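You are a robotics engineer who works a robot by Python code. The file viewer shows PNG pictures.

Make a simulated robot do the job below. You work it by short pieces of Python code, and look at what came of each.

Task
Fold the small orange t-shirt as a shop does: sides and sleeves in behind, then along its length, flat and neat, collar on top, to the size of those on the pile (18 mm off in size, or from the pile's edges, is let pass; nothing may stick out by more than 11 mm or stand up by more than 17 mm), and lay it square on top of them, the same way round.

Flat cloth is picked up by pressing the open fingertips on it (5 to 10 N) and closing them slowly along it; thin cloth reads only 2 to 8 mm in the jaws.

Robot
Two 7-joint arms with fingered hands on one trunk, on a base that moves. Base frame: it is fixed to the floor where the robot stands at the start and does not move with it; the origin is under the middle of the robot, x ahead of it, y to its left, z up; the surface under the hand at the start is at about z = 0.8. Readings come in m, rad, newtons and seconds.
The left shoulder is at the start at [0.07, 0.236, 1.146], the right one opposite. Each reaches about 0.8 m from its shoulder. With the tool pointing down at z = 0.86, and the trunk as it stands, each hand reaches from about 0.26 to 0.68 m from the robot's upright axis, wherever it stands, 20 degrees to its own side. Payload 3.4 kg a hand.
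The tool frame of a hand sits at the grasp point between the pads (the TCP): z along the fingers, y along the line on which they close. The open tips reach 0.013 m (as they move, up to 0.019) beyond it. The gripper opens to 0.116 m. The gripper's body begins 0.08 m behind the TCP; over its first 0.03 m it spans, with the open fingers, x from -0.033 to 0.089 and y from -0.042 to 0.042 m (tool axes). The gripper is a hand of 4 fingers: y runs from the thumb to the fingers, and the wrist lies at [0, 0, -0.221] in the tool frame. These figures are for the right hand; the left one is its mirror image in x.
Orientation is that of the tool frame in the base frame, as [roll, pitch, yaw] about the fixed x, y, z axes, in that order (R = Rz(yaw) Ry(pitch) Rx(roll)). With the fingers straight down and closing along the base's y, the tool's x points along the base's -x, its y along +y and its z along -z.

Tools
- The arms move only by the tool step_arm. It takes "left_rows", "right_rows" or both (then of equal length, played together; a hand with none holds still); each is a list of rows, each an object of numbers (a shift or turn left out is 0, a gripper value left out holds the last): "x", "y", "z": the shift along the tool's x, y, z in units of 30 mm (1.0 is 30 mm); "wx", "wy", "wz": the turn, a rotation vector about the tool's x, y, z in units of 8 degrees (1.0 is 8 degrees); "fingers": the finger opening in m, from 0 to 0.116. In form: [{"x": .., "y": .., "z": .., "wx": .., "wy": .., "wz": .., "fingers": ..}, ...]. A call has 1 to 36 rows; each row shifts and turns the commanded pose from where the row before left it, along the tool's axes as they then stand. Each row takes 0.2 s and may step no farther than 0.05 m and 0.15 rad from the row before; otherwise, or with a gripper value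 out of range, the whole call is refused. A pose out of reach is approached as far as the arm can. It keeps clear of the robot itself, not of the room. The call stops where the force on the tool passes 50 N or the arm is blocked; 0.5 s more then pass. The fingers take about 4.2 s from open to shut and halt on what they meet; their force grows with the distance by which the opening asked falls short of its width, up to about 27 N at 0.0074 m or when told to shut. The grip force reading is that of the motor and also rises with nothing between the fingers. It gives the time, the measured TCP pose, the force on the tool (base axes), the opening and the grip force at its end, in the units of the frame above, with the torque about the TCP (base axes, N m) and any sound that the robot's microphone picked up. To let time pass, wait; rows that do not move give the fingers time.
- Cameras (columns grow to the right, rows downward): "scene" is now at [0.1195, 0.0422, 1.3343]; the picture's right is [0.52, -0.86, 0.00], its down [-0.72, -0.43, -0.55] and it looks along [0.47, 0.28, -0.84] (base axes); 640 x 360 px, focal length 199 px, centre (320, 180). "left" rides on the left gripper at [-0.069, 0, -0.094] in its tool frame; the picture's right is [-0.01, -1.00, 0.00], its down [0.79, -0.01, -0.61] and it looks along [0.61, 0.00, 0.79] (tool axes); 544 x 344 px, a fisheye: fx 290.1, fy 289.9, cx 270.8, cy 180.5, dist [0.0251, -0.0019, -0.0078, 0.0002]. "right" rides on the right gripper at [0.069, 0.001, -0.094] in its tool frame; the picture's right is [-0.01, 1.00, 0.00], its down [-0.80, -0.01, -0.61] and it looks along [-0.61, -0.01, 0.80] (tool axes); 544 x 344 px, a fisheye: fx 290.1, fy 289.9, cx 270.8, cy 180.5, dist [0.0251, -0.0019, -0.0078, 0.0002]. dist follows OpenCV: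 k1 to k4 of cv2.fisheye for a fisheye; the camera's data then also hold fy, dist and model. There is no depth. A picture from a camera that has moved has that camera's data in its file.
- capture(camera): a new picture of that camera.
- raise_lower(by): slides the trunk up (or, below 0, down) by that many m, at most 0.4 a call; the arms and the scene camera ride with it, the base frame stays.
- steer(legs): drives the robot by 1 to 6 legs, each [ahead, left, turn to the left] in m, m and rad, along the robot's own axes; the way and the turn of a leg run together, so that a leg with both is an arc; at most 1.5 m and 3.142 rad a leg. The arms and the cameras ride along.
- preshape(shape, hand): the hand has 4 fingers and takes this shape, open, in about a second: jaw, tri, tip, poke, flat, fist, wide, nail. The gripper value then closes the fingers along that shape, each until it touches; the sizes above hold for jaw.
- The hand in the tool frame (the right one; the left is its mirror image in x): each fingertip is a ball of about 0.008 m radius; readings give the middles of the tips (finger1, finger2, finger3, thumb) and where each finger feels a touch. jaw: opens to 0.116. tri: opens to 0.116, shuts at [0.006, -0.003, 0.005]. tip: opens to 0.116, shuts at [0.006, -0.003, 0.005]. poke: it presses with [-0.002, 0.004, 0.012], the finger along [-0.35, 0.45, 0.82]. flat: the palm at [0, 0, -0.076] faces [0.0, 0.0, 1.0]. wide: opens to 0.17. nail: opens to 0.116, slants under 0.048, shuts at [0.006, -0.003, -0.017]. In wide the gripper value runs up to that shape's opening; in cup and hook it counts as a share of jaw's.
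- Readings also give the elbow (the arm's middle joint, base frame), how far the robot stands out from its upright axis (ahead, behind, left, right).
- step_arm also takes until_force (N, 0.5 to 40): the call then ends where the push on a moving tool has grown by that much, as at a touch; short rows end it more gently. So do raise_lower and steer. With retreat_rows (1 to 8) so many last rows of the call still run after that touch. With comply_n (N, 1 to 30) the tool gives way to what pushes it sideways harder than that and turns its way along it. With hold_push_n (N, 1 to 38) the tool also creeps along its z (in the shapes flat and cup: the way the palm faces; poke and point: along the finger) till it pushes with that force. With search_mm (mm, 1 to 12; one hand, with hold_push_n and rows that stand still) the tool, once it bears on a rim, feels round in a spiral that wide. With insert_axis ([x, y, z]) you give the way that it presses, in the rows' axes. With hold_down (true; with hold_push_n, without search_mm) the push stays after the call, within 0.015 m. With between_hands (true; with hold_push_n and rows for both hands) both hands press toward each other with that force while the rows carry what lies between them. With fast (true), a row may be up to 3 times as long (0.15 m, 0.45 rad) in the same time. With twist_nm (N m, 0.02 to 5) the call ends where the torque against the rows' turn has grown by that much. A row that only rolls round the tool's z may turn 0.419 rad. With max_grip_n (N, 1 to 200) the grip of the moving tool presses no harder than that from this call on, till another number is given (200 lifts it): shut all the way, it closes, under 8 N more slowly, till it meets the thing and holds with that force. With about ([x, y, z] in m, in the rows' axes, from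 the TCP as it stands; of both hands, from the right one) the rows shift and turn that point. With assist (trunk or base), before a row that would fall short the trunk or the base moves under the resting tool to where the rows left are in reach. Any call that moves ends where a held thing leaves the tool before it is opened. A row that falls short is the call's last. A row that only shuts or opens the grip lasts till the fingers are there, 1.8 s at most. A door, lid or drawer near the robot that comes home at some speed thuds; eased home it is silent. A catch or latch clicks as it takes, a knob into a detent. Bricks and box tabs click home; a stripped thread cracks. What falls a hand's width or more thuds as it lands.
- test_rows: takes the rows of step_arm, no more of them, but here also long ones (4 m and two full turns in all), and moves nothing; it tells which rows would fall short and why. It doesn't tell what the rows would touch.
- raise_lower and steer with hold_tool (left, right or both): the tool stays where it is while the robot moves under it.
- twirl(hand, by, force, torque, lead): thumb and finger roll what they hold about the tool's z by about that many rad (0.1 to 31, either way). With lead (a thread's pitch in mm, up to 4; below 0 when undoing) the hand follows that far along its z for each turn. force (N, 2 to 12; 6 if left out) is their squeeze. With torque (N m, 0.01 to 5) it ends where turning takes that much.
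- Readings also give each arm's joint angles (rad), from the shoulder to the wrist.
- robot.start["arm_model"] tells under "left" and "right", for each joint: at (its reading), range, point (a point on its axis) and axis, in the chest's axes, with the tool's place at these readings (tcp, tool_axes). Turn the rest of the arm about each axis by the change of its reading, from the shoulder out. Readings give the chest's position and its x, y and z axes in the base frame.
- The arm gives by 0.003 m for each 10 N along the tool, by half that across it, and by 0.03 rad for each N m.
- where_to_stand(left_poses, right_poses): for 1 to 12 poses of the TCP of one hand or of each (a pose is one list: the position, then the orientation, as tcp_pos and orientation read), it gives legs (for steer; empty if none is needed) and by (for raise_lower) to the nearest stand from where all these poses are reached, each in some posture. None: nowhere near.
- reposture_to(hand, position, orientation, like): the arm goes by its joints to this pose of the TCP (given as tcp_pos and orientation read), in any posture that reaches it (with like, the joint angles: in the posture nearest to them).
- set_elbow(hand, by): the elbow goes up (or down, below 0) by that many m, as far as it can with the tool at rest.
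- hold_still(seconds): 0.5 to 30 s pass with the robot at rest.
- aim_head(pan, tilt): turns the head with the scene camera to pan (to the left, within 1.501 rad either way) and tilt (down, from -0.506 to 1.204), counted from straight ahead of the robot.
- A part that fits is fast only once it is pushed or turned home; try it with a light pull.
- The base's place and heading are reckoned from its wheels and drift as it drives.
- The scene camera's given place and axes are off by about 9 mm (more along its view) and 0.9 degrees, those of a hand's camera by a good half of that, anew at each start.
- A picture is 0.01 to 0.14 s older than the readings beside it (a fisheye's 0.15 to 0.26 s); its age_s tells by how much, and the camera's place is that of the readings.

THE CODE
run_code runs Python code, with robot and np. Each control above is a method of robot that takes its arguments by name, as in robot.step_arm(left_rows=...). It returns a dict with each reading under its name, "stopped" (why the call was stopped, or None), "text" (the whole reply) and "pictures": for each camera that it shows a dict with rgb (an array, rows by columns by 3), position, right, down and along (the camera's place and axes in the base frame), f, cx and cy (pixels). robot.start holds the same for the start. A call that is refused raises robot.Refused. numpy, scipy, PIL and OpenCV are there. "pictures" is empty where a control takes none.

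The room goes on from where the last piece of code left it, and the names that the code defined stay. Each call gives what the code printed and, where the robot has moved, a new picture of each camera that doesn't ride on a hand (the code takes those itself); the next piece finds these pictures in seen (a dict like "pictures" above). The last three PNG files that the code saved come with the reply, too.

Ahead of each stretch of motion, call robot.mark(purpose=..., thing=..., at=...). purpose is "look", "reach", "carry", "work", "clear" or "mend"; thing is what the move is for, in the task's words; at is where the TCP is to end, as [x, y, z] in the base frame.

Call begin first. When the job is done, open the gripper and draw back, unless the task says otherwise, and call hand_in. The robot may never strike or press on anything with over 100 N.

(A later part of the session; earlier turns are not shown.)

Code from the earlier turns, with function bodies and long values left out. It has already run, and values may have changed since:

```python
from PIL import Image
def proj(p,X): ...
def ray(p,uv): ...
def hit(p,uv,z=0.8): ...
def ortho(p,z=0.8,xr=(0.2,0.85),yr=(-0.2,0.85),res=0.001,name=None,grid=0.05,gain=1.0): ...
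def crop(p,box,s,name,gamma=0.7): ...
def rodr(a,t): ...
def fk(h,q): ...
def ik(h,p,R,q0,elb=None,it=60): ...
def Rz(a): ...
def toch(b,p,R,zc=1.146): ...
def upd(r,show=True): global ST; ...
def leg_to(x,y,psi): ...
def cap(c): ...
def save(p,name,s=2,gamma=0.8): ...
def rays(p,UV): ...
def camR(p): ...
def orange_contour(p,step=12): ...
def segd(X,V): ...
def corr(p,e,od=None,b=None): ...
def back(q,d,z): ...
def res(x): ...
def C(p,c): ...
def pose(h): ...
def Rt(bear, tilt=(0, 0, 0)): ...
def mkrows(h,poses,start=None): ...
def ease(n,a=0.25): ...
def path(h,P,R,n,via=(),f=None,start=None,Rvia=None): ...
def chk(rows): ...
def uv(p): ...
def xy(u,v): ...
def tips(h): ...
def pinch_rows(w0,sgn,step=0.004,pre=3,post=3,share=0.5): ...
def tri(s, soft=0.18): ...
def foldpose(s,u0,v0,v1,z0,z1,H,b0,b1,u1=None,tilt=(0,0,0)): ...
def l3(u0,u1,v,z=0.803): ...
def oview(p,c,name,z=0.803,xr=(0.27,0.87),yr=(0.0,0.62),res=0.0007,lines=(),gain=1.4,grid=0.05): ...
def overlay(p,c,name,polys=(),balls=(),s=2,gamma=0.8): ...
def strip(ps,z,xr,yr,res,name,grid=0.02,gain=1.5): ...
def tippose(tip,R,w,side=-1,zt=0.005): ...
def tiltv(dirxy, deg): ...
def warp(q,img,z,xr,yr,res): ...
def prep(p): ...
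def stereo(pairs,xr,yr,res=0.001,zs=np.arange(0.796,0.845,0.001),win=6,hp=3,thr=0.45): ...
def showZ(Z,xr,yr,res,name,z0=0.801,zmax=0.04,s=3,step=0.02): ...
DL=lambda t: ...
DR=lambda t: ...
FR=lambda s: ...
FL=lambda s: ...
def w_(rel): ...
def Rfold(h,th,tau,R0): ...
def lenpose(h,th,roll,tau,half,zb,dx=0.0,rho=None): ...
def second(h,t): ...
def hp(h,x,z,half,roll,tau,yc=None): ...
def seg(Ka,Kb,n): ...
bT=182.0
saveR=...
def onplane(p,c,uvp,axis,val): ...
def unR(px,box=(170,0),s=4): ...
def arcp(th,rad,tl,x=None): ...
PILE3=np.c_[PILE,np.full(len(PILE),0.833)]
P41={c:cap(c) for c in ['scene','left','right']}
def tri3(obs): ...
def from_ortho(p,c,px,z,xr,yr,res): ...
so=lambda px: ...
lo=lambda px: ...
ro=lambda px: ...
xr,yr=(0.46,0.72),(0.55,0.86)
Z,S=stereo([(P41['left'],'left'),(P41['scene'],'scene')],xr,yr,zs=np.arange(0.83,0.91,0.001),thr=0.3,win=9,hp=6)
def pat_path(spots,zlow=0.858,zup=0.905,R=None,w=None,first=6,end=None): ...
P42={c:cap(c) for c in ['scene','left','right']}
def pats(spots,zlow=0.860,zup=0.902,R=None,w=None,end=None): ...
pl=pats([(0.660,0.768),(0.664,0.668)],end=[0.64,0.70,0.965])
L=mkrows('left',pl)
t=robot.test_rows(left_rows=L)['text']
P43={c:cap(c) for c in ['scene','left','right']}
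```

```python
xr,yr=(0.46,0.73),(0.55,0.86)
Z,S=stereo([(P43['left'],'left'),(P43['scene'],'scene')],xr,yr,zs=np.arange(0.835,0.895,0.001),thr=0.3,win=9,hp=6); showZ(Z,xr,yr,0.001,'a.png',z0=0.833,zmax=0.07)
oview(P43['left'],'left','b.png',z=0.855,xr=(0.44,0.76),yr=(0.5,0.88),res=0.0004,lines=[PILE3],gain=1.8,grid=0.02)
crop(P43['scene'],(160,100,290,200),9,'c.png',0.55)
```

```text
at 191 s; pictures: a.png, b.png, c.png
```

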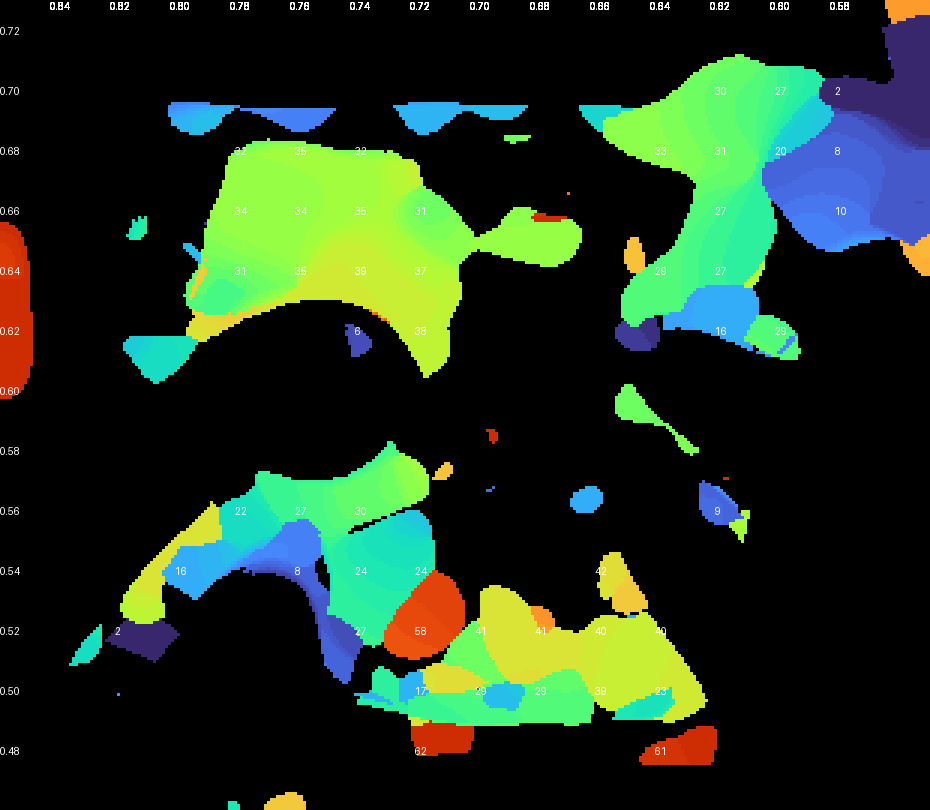

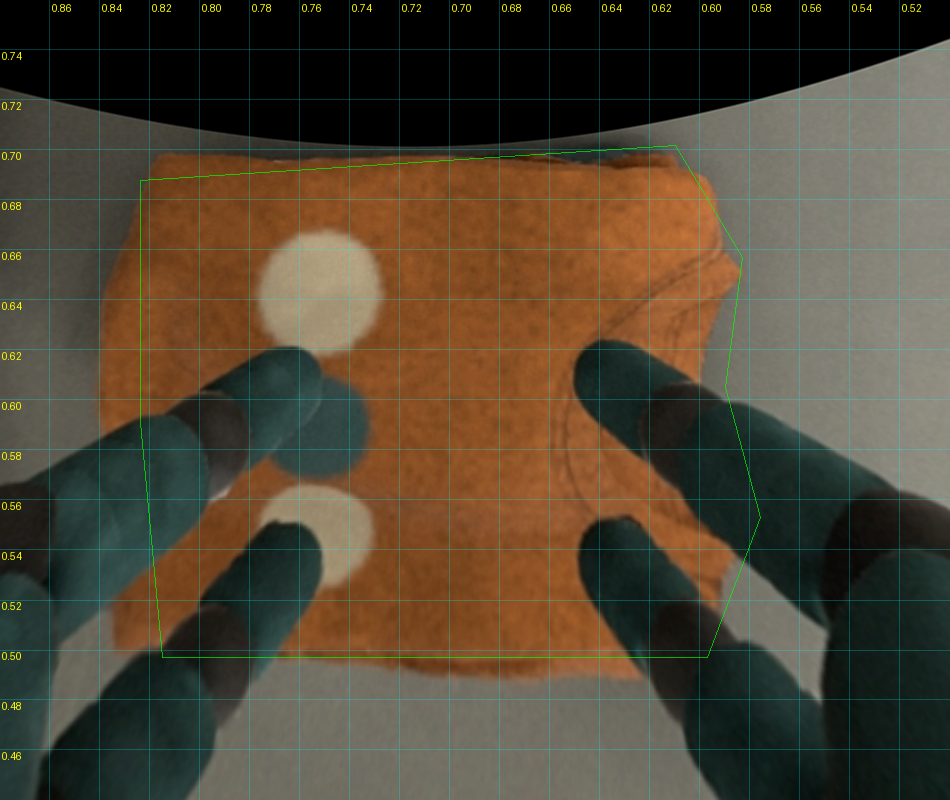

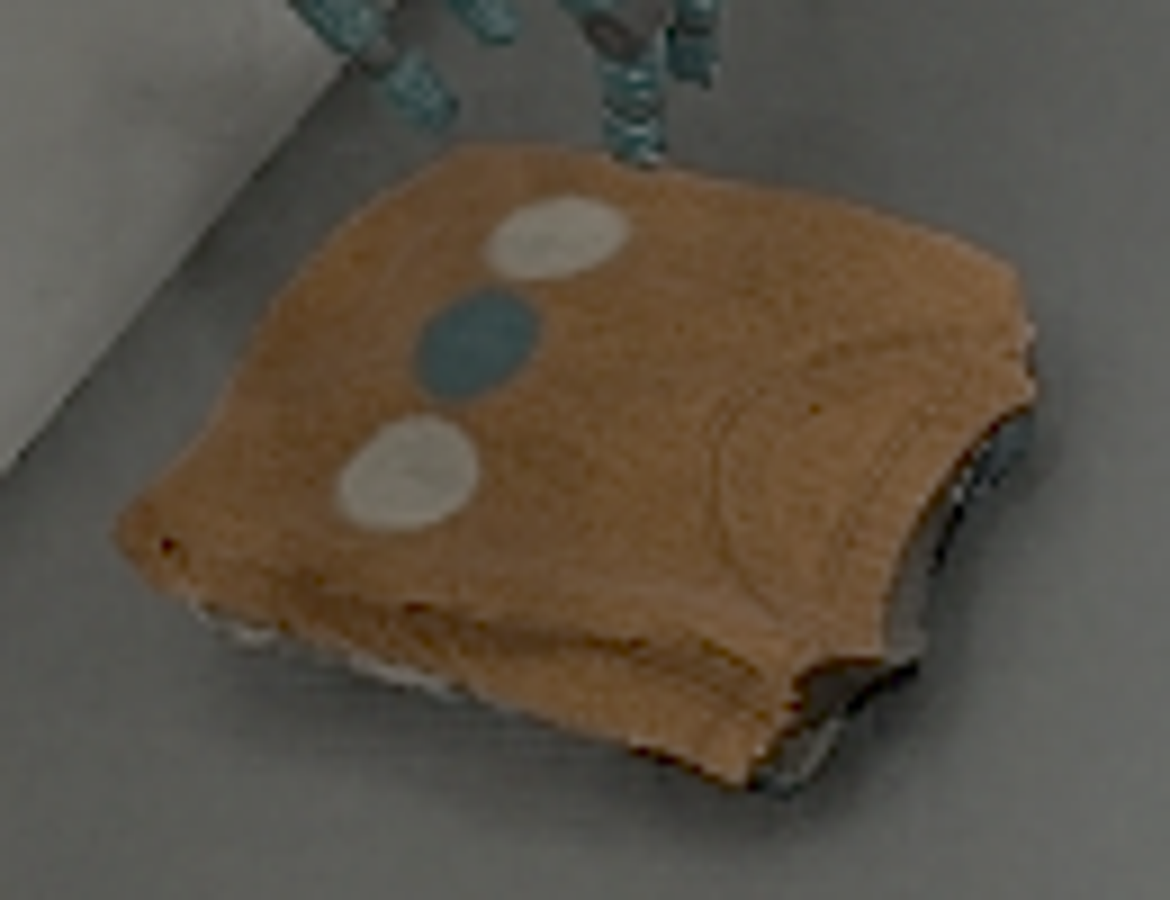

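```python
def pats2(spots,zup=0.893,dwell=4,end=None):
    R=Rt(bT); p0,R0=pose('left'); pl=[]; a=p0[:2]
    if p0[2]<0.88: pl+=[([*a,p0[2]+0.013],R0,None),([*a,zup-0.006],R0,None)]
    for s in spots:
        c=np.array(s[:2]); zl=s[2]; z0=pl[-1][0][2] if pl else p0[2]
        n_=max(2,int(np.ceil(np.hypot(np.linalg.norm(c-a),z0-zup)/0.028)))
        for k in range(1,n_+1): pl.append(([*(a+(c-a)*k/n_),max(zup+0.005*np.sin(np.pi*k/n_),z0+(zup-z0)*k/n_)],R,None))
        for z in [zl+0.016,zl+0.005]+[zl]*dwell+[zl+0.013,zup-0.006]: pl.append(([*c,z],R,None))
        a=c
    if end is not None: pl+=path('left',end,R,5,start=(np.array(pl[-1][0]),R))
    return pl
robot.mark(purpose='work',thing='pat the folded orange t-shirt flat on the pile',at=[0.53,0.66,0.861])
pl=pats2([(0.532,0.668,0.860),(0.592,0.690,0.863)])
L=mkrows('left',pl[:-2]); print(chk(L),len(L)); r=upd(robot.step_arm(left_rows=L))
pl=pats2([(0.615,0.748,0.862),(0.662,0.715,0.860)],end=[0.648,0.70,0.955])
L=mkrows('left',pl); print(chk(L),len(L)); r=upd(robot.step_arm(left_rows=L))
P44={c:cap(c) for c in ['scene','left','right']}
oview(P44['left'],'left','a.png',z=0.855,xr=(0.44,0.76),yr=(0.5,0.88),res=0.0004,lines=[PILE3],gain=1.8,grid=0.02)
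oview(P44['scene'],'scene','b.png',z=0.855,xr=(0.44,0.76),yr=(0.5,0.88),res=0.0004,lines=[PILE3],gain=2.2,grid=0.02)
saveR(P44['right'],'c.png',(230,90,370,190),7)
```

```text
(np.float64(0.026359613047235785), np.float64(0.005895546639824711)) 22
t 195.6 stopped None base [0.1677, 0.304, 0.176] chest [0.1717, 0.2997, 1.1526]
  left [0.592, 0.6896, 0.8643] [3.14, -0.002, -3.101] F [-0.3, 0.7, 3.4] w 0.0502 gf 0.0 q [1.534, 1.073, -1.726, 1.7, -1.613, 1.389, -1.075]
  right [0.5595, 0.06, 0.9408] [-3.115, 0.663, -1.527] F [-1.3, 1.4, 1.7] w 0.1154 gf 0.0 q [1.03, 1.871, -1.241, 2.173, -0.89, 1.072, 0.216]
(np.float64(0.023333246947562933), np.float64(0.006232960025504198)) 29
t 202.1 stopped None base [0.1677, 0.304, 0.176] chest [0.1723, 0.2998, 1.1471]
  left [0.6478, 0.7006, 0.9543] [3.142, 0.005, -3.112] F [-0.5, -0.1, -0.2] w 0.0503 gf 0.1 q [1.728, 0.909, -1.705, 1.426, -1.477, 1.567, -1.208]
  right [0.5597, 0.0601, 0.9408] [-3.117, 0.663, -1.527] F [-0.8, 0.9, 1.6] w 0.1154 gf 0.1 q [0.981, 1.883, -1.185, 2.176, -0.867, 1.073, 0.213]
at 202 s; pictures: scene, a.png, b.png, c.png
```

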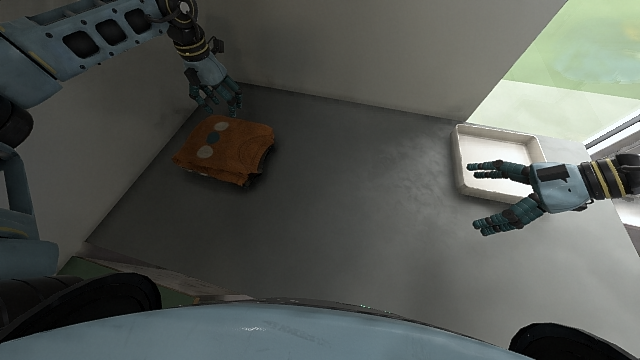

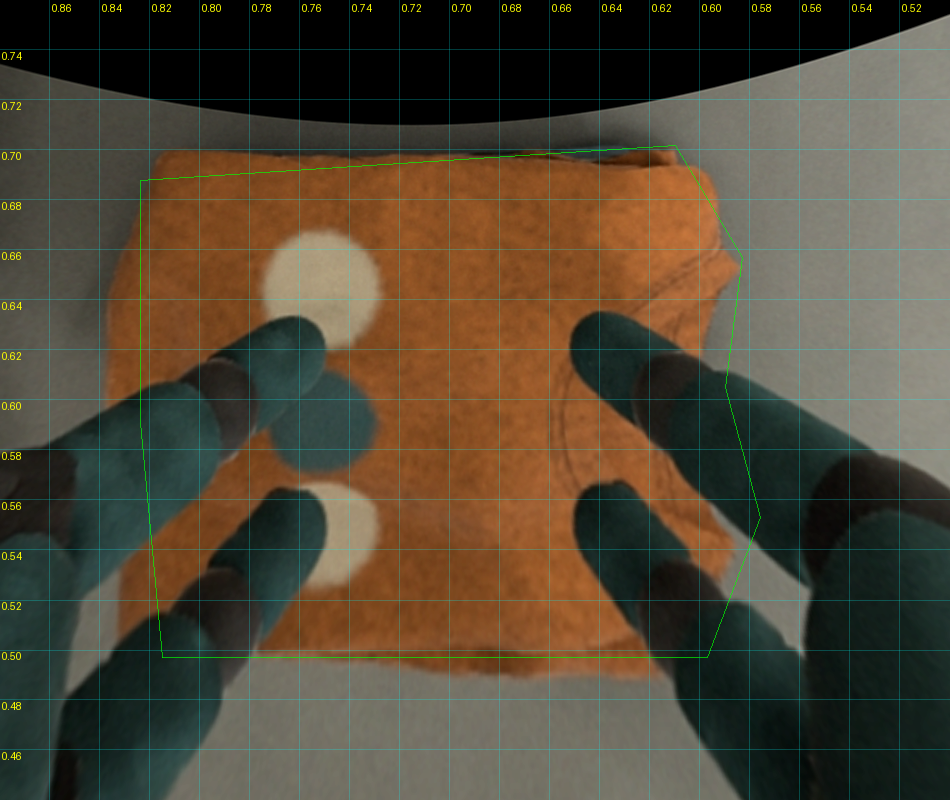

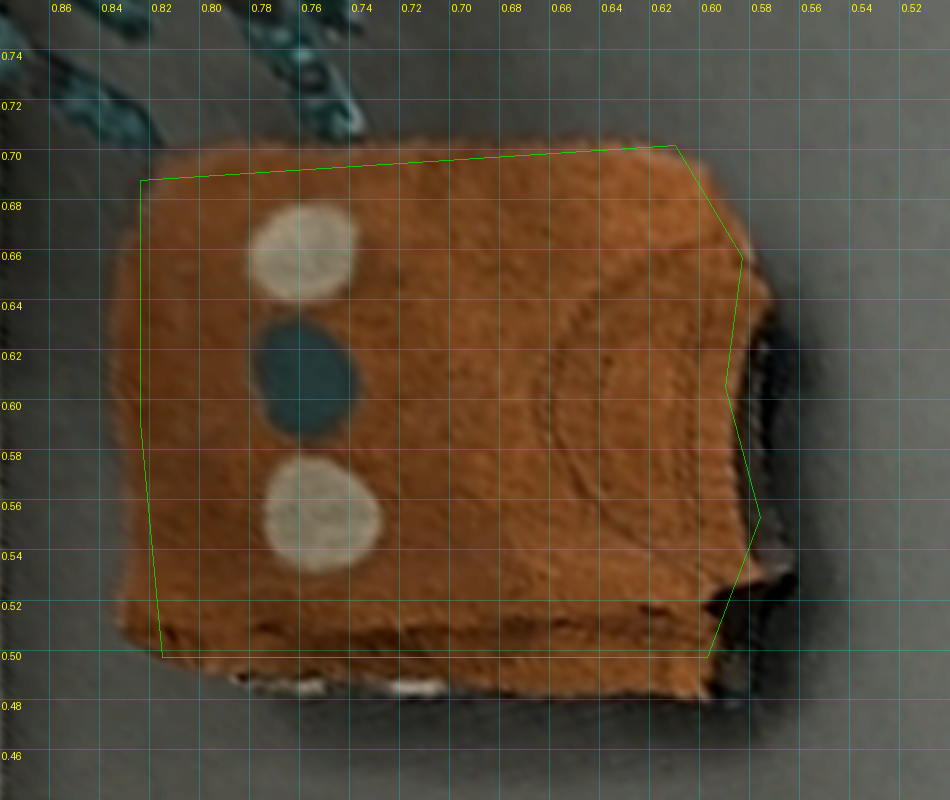

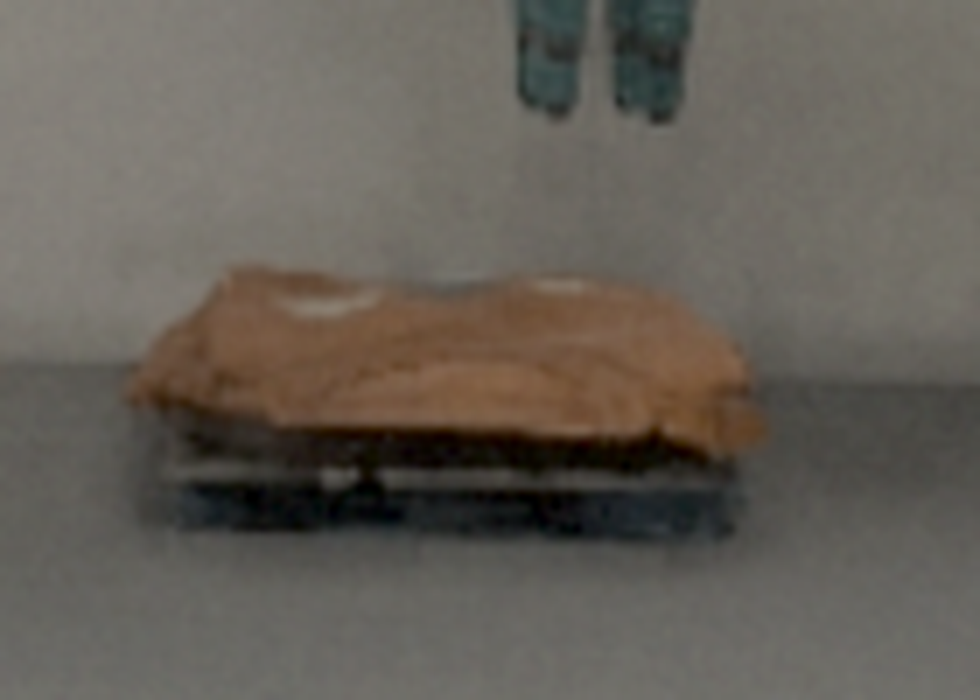

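```python
P45={c:cap(c) for c in ['scene','left','right']}
print(type(P45['left']), P45['left'].keys() if isinstance(P45['left'],dict) else None)
oview(P45['left'],'left','a.png',z=0.855,xr=(0.44,0.76),yr=(0.5,0.88),res=0.0004,lines=[PILE3],gain=2,grid=0.02)
oview(P45['scene'],'scene','b.png',z=0.855,xr=(0.44,0.76),yr=(0.5,0.88),res=0.0004,lines=[PILE3],gain=1.2,grid=0.02)
saveR(P45['right'],'c.png',(230,90,370,190),7)
print(pose('left'))
```

```text
<class 'dict'> dict_keys(['position', 'right', 'down', 'along', 'f', 'cx', 'cy', 'fy', 'dist', 'model', 'age_s', 'rgb'])
(array([0.6478, 0.7006, 0.9543]), array([[-0.9995, -0.0296,  0.005 ],
       [-0.0296,  0.9996, -0.0003],
       [-0.005 , -0.0004, -1.    ]]))
at 202 s; pictures: a.png, b.png, c.png
```

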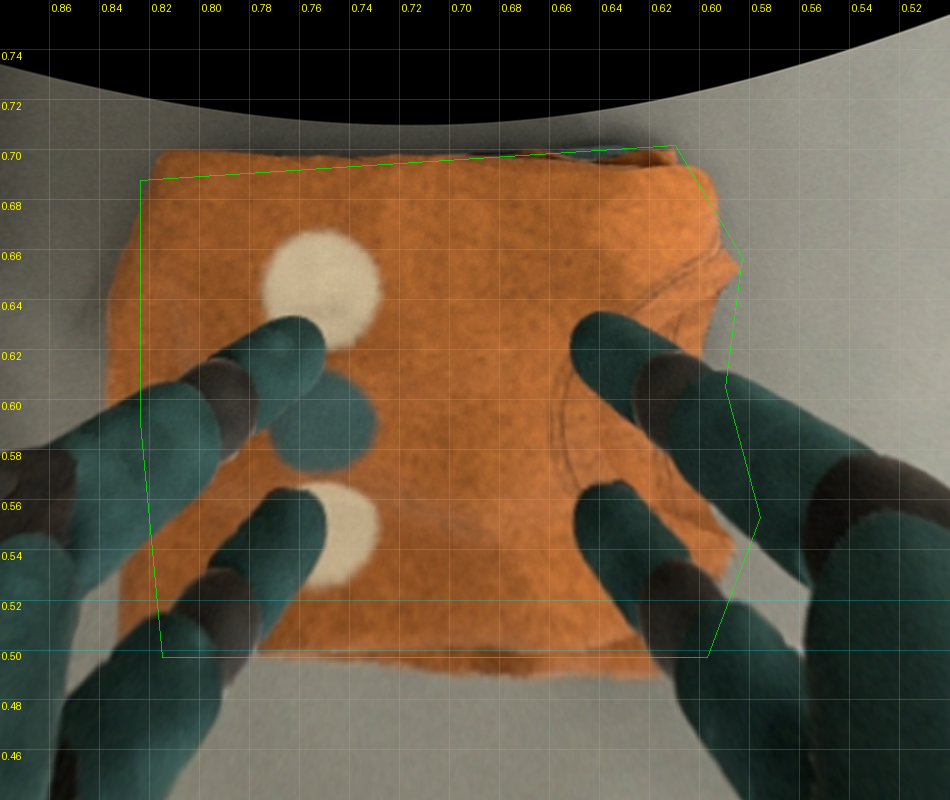

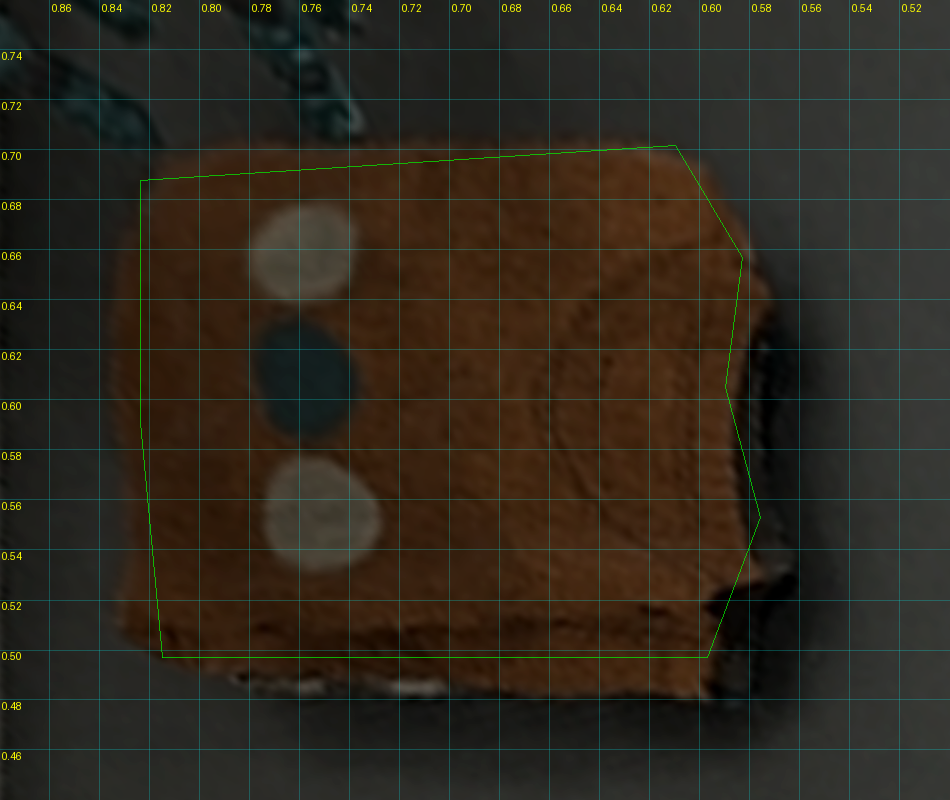

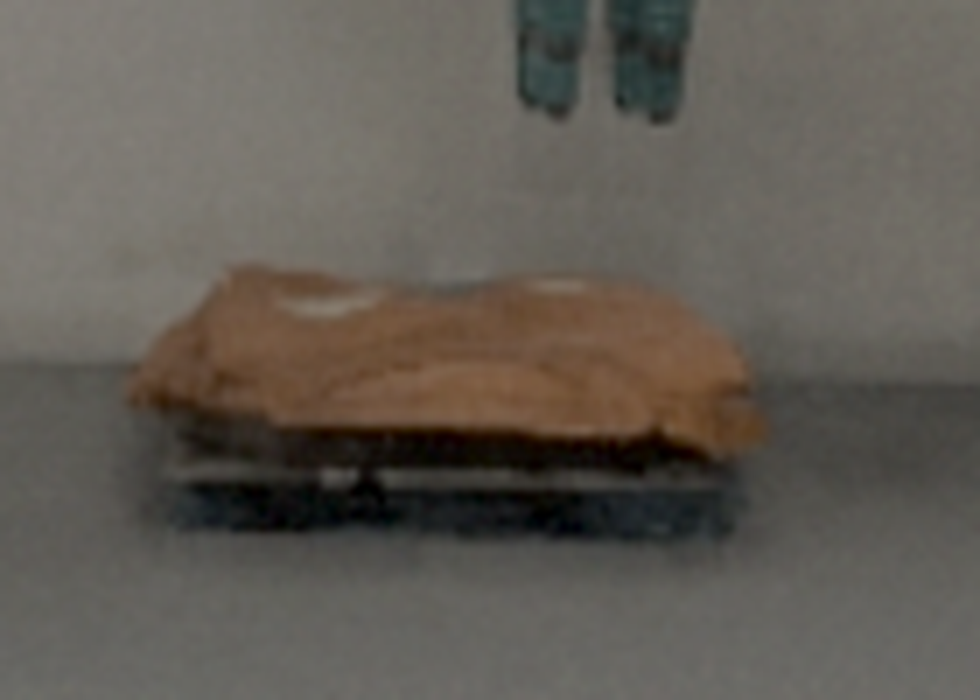

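```python
import inspect
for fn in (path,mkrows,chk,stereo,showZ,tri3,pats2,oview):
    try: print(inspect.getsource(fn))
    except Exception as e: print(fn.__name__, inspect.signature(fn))
R0=Rt(180)
rows=path('left',np.array([0.485,0.655,0.935]),R0,7,f=0.056)
print(len(rows), chk(rows) if True else '')
```

```text
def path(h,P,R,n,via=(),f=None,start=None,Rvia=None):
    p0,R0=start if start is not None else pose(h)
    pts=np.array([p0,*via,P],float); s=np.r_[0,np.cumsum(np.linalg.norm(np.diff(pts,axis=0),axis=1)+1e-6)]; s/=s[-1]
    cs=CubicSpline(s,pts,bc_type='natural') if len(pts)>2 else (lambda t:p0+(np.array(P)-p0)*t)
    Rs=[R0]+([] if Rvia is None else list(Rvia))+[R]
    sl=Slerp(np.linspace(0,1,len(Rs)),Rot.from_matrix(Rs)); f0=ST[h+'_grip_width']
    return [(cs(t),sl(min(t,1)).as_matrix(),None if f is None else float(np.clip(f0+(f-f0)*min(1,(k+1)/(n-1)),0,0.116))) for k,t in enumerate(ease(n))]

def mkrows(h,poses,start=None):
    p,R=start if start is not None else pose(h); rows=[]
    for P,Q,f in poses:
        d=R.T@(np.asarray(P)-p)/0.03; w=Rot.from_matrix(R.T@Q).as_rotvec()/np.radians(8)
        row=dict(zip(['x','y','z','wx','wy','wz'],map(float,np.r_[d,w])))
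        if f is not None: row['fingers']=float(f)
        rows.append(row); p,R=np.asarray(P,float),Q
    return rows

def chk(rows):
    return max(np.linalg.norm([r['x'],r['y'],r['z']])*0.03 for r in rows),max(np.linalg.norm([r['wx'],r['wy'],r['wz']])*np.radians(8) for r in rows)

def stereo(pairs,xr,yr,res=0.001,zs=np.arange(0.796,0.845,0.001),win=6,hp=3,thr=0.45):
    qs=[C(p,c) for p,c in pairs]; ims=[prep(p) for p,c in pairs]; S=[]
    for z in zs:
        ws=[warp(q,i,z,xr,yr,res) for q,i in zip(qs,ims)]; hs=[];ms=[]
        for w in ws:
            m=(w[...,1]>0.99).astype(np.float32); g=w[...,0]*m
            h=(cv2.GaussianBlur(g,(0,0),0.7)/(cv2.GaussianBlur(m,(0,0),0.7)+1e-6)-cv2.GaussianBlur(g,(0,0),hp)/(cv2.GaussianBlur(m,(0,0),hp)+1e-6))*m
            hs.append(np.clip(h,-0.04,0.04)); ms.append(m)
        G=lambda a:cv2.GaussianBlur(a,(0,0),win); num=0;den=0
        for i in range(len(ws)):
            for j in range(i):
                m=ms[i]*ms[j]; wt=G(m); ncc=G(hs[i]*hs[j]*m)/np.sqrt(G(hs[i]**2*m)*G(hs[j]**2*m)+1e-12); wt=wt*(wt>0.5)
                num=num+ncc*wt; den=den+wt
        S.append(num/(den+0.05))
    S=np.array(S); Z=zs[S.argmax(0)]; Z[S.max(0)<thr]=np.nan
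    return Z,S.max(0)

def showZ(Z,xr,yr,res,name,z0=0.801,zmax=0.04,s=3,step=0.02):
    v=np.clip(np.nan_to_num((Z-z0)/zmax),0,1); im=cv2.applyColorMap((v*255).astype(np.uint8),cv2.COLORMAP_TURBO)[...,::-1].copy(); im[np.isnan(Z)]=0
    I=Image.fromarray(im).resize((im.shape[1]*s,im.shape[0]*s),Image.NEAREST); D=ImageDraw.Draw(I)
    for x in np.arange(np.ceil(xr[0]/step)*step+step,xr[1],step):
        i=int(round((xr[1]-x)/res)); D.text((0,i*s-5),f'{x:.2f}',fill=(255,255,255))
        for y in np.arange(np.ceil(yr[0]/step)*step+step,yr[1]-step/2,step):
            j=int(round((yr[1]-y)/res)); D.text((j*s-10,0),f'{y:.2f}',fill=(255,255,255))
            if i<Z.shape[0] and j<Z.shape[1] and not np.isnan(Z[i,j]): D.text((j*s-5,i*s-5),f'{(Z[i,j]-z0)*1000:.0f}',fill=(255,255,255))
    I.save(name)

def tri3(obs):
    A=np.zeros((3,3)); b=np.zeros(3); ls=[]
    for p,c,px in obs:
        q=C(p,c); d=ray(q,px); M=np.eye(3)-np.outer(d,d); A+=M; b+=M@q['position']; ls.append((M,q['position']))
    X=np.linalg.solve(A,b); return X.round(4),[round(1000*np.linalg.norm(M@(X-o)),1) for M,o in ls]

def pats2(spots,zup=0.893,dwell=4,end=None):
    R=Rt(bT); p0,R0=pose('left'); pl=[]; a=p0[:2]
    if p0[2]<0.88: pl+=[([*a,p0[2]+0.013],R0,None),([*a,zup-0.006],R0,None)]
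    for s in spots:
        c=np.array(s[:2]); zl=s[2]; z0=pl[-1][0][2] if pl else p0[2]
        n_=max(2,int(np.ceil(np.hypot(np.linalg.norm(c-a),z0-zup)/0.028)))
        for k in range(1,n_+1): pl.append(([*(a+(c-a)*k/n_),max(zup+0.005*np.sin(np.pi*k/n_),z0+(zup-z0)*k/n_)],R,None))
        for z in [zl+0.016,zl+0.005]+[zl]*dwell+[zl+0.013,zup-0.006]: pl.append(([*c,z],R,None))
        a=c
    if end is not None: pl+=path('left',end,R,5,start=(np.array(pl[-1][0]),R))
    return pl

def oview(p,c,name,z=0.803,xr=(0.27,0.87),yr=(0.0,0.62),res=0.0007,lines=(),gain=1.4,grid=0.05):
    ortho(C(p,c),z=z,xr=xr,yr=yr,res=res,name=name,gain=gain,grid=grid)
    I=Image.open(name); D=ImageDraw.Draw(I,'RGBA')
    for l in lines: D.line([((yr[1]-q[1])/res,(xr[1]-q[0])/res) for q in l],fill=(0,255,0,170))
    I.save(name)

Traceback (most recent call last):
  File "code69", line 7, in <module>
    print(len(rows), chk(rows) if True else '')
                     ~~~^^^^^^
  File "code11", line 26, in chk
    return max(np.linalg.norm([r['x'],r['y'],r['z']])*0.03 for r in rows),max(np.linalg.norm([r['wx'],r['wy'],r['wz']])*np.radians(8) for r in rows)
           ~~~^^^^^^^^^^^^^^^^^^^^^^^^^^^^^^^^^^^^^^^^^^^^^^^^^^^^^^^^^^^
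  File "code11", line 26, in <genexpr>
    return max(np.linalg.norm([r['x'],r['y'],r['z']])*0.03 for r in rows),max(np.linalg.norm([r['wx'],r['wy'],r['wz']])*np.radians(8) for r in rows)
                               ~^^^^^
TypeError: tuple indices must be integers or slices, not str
at 202 s; pictures: none, as the robot has not moved
```

```python
rows=mkrows('left',path('left',np.array([0.485,0.655,0.935]),Rt(182),7,f=0.056))
print(len(rows), chk(rows))
print(robot.test_rows(left_rows=rows+mkrows('left',[([0.45,0.655,0.853],Rt(182),None)],start=(np.array([0.485,0.655,0.935]),Rt(182))))['text'][:400])
robot.mark(purpose='reach',thing='near edge of the folded orange t-shirt',at=[0.45,0.655,0.853])
r=robot.step_arm(left_rows=rows); upd(r); print(r['stopped'],pose('left')[0])
P46={c:cap(c) for c in ['scene','left','right']}
oview(P46['left'],'left','a.png',z=0.85,xr=(0.42,0.58),yr=(0.5,0.88),res=0.0003,lines=[PILE3],gain=1.6,grid=0.02)
oview(P45['left'],'left','b.png',z=0.85,xr=(0.42,0.58),yr=(0.5,0.88),res=0.0003,lines=[PILE3],gain=1.6,grid=0.02)
oview(P45['scene'],'scene','c.png',z=0.85,xr=(0.42,0.58),yr=(0.5,0.88),res=0.0003,lines=[PILE3],gain=2.5,grid=0.02)
```

```text
7 (np.float64(0.03143787115258085), np.float64(0.0013502556599028284))
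every row is in reach
left fingertips at the last pose, as now bent (base frame): [[0.468, 0.688, 0.848], [0.43, 0.688, 0.848], [0.432, 0.621, 0.848], [0.469, 0.622, 0.848]]
t 203.9 stopped None base [0.1677, 0.304, 0.176] chest [0.1715, 0.2998, 1.1471]
  left [0.4851, 0.6545, 0.9349] [3.142, -0.002, -3.103] F [-0.2, 0.3, -0.2] w 0.0551 gf 0.0 q [1.707, 1.391, -1.681, 2.229, -1.538, 1.576, -0.871]
  right [0.5597, 0.0602, 0.9407] [-3.117, 0.663, -1.527] F [-0.7, 0.8, 1.6] w 0.1154 gf 0.0 q [0.981, 1.88, -1.185, 2.173, -0.869, 1.073, 0.215]
None [0.4851 0.6545 0.9349]
at 204 s; pictures: scene, a.png, b.png, c.png
```

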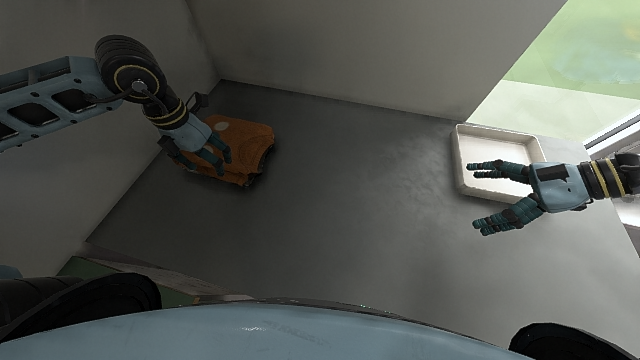

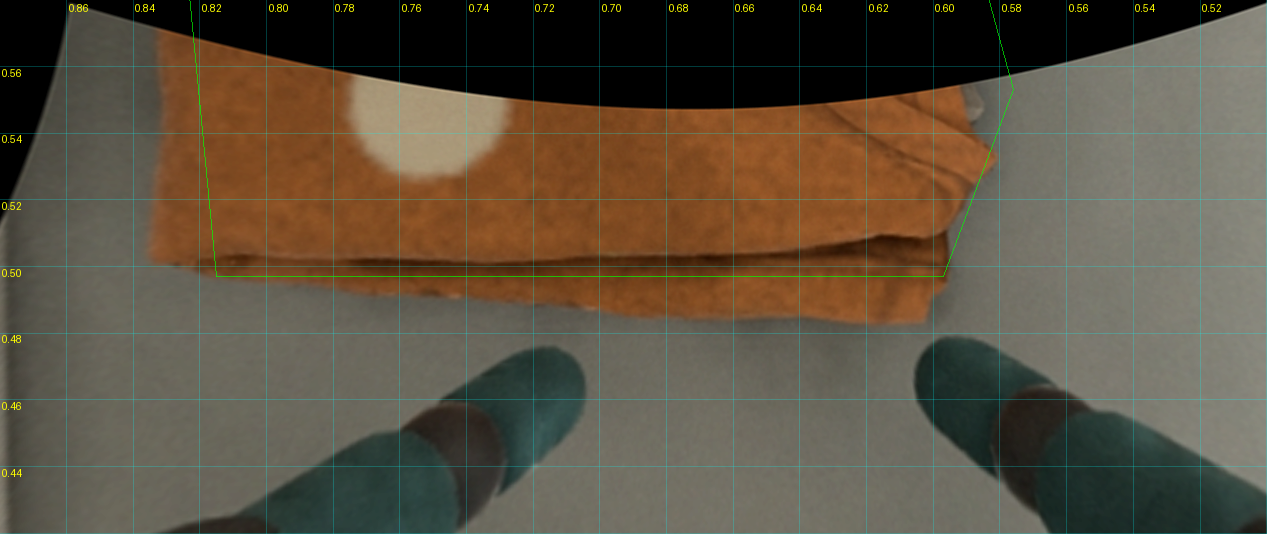

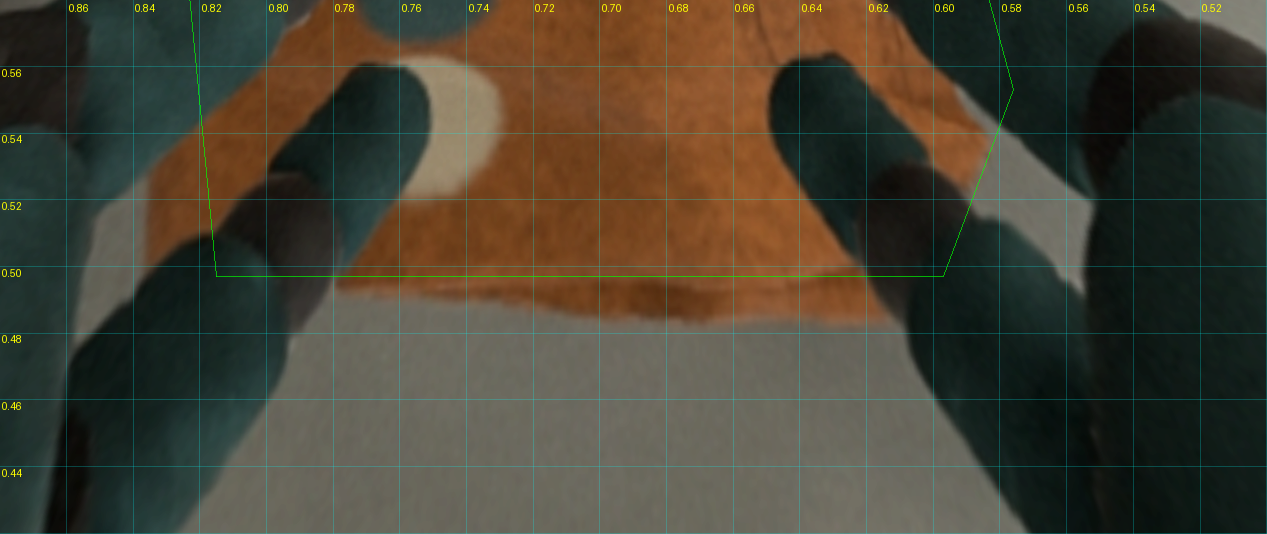

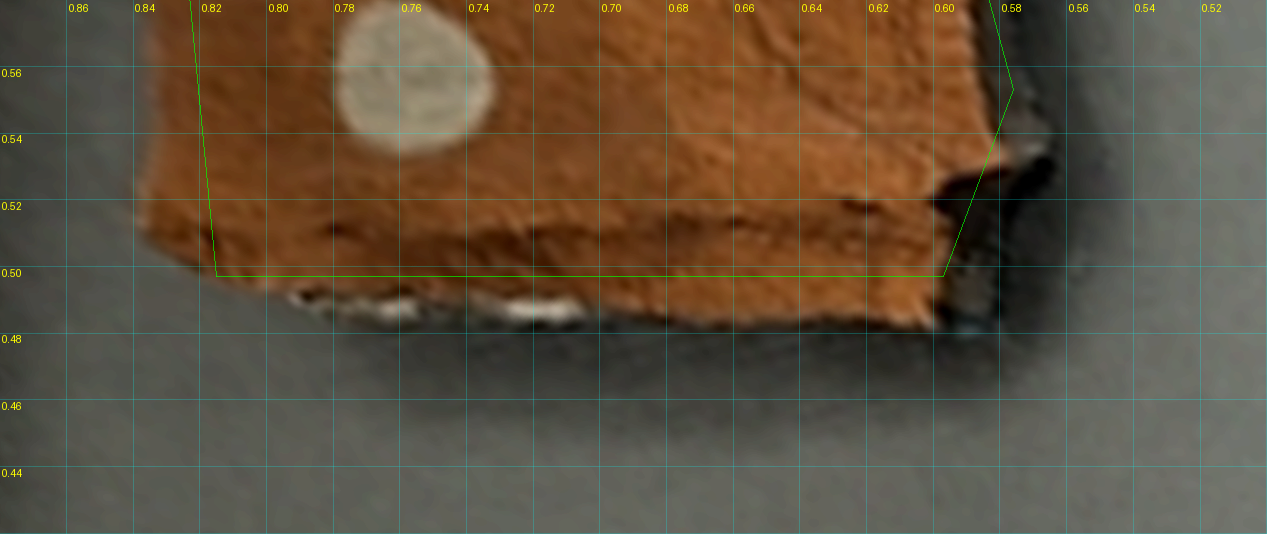

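```python
def edgepose(c,bear,lean):
    # c: middle between the two front (+x) tips
    R=Rt(bear,tiltv((-1,0),lean))
    return np.array(c)-R@np.array([-0.019,0,0.005]),R
for lean in (25,18,12,0):
    p1,R1=edgepose([0.466,0.652,0.847],183.5,lean); p2,_=edgepose([0.500,0.652,0.847],183.5,lean)
    pl=path('left',p1,R1,6,via=[p1+[0.002,0,0.04]])+[(p2,R1,None)]
    t=robot.test_rows(left_rows=mkrows('left',pl))['text']
    print(lean,p1.round(3),R1[:,2].round(2),t[:420],'\n')
```

```text
25 [0.447 0.651 0.844] [ 0.42  0.   -0.91] left hand would fall short: row 4, 5, 6 (row 4: joint 4 at its end (1 is at the shoulder); short by 0.018 m and 0.087 rad; another posture of the arm reaches the last pose; with assist the robot looks for a place from which the rows are in reach)
left fingertips at the last pose, as now bent (base frame): [[0.498, 0.688, 0.846], [0.464, 0.686, 0.83], [0.467, 0.614, 0.833], [0.501, 0.616, 0.848]] 

18 [0.446 0.651 0.846] [ 0.31  0.   -0.95] left hand would fall short: row 5 (row 5: joint 4 at its end (1 is at the shoulder); short by 0.021 m and 0.07 rad; another posture of the arm reaches the last pose; with assist the robot looks for a place from which the rows are in reach)
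left fingertips at the last pose, as now bent (base frame): [[0.498, 0.688, 0.846], [0.462, 0.686, 0.835], [0.465, 0.614, 0.837], [0.501, 0.616, 0.848]] 

12 [0.446 0.651 0.848] [ 0.21  0.   -0.98] every row is in reach
left fingertips at the last pose, as now bent (base frame): [[0.498, 0.688, 0.846], [0.461, 0.686, 0.839], [0.465, 0.614, 0.841], [0.501, 0.616, 0.847]] 

0 [0.447 0.651 0.852] [ 0.  0. -1.] every row is in reach
left fingertips at the last pose, as now bent (base frame): [[0.498, 0.688, 0.847], [0.46, 0.686, 0.847], [0.464, 0.614, 0.848], [0.501, 0.616, 0.847]]
at 204 s; pictures: scene
```

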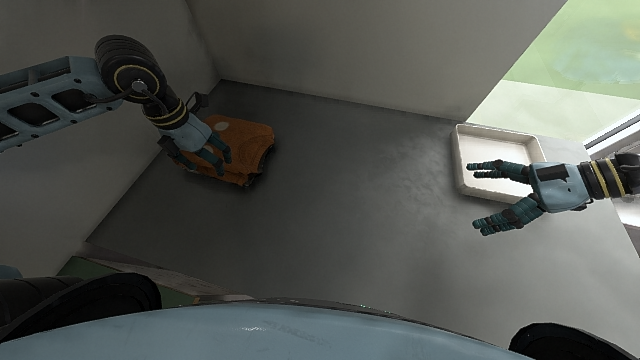

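```python
p1,R1=edgepose([0.467,0.652,0.8475],183.5,12)
pl=path('left',p1,R1,6,via=[p1+[0.004,0,0.04]])
rows=mkrows('left',pl); print(chk(rows))
robot.mark(purpose='reach',thing='near edge of the folded orange t-shirt',at=p1.round(3).tolist())
r=robot.step_arm(left_rows=rows); upd(r); print(r['stopped'],tips('left'))
P47={c:cap(c) for c in ['left','right']}
save(P47['left'],'a.png') if False else Image.fromarray(P47['left']['rgb']).resize((1088,688),Image.BICUBIC).save('a.png')
saveR(P47['right'],'c.png',(210,90,370,190),7)
```

```text
(np.float64(0.02115936713916612), np.float64(0.04461426261211452))
t 205.7 stopped None base [0.1677, 0.304, 0.176] chest [0.1712, 0.2998, 1.1471]
  left [0.4473, 0.6504, 0.8488] [-3.128, 0.206, -3.079] F [-0.1, -0.2, 0.4] w 0.0552 gf 0.1 q [1.484, 1.646, -1.834, 2.48, -1.988, 1.194, -0.782]
  right [0.5597, 0.0602, 0.9407] [-3.117, 0.663, -1.527] F [-0.5, 0.9, 1.6] w 0.1154 gf 0.1 q [0.981, 1.878, -1.183, 2.171, -0.869, 1.075, 0.215]
None [[0.465  0.6872 0.8468]
 [0.4272 0.6849 0.8396]
 [0.4314 0.6131 0.8409]
 [0.4676 0.6152 0.8482]]
at 206 s; pictures: scene, a.png, c.png
```

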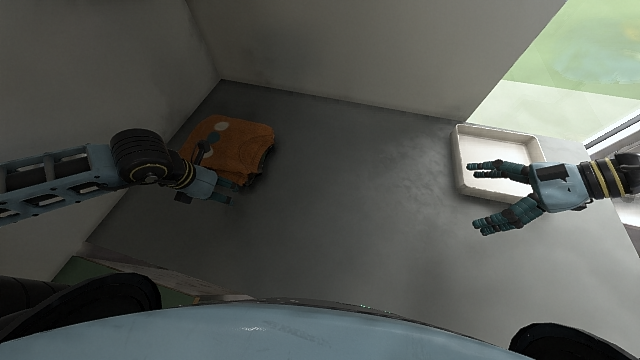

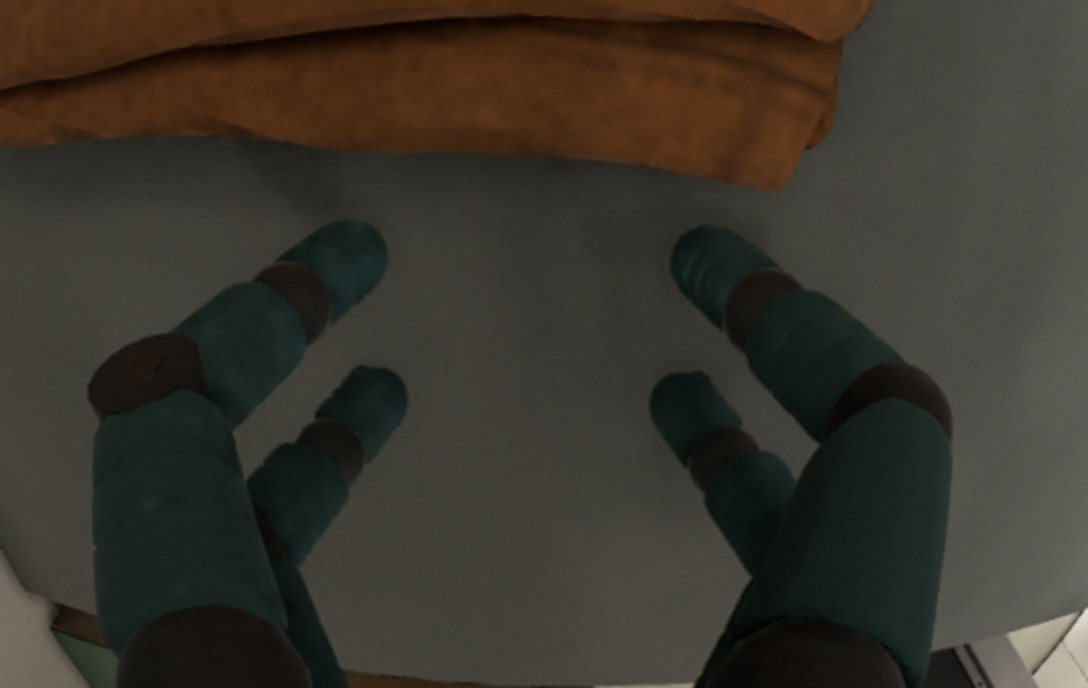

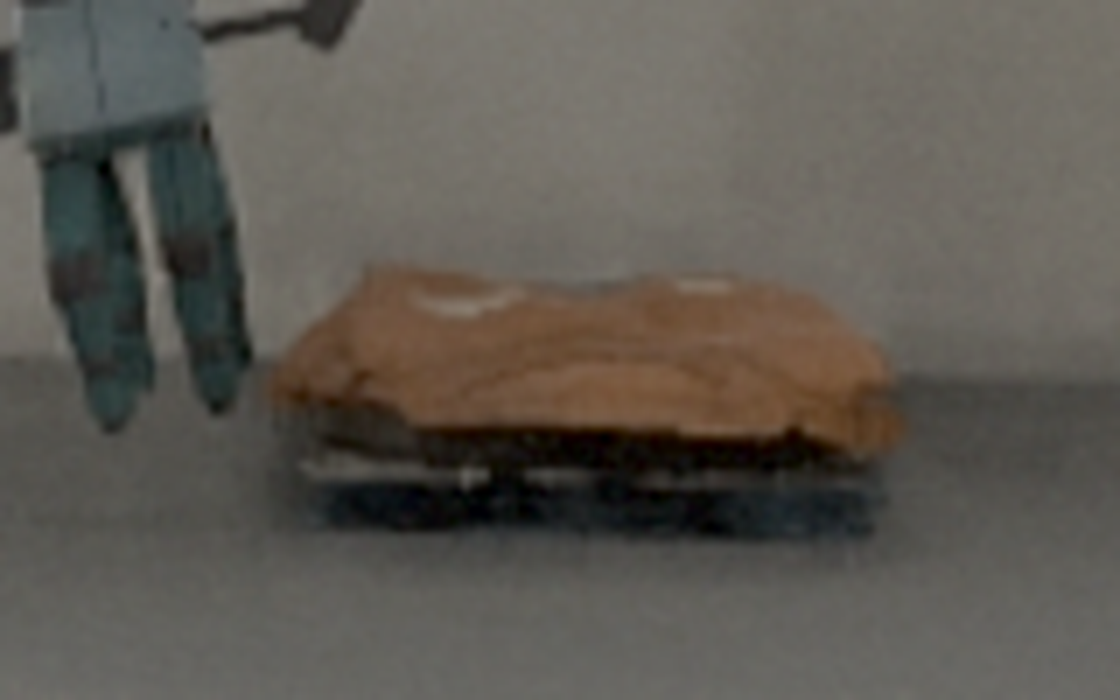

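```python
def look(tag=None):
    P={c:cap(c) for c in ['scene','left','right']}
    Image.fromarray(np.clip(P['left']['rgb']*1.5,0,255).astype(np.uint8)).resize((1088,688),Image.BICUBIC).save('a.png')
    oview(P['scene'],'scene','b.png',z=0.85,xr=(0.44,0.76),yr=(0.5,0.88),res=0.0004,lines=[PILE3],gain=2.2,grid=0.02)
    saveR(P['right'],'c.png',(210,90,370,190),7)
    return P
p2,_=edgepose([0.492,0.652,0.8475],183.5,12)
p0=pose('left')[0]
pl=[(p0+(p2-p0)*k/6,R1,None) for k in range(1,7)]
robot.mark(purpose='work',thing='near edge of the folded orange t-shirt',at=p2.round(3).tolist())
r=robot.step_arm(left_rows=mkrows('left',pl),until_force=5); upd(r); print(r['stopped'],tips('left'))
P48=look()
```

```text
t 207.5 stopped None base [0.1676, 0.304, 0.176] chest [0.171, 0.2998, 1.1471]
  left [0.4724, 0.6509, 0.8491] [-3.129, 0.206, -3.081] F [-1.3, -0.6, 1.1] w 0.0554 gf 0.1 q [1.489, 1.552, -1.812, 2.396, -1.955, 1.197, -0.773]
  right [0.5596, 0.0602, 0.9408] [-3.117, 0.663, -1.527] F [-0.9, 0.7, 1.5] w 0.1154 gf 0.0 q [0.981, 1.878, -1.183, 2.171, -0.869, 1.075, 0.215]
None [[0.4901 0.6877 0.8471]
 [0.4524 0.6855 0.8399]
 [0.4565 0.6136 0.8412]
 [0.4927 0.6157 0.8484]]
at 208 s; pictures: scene, a.png, b.png, c.png
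```

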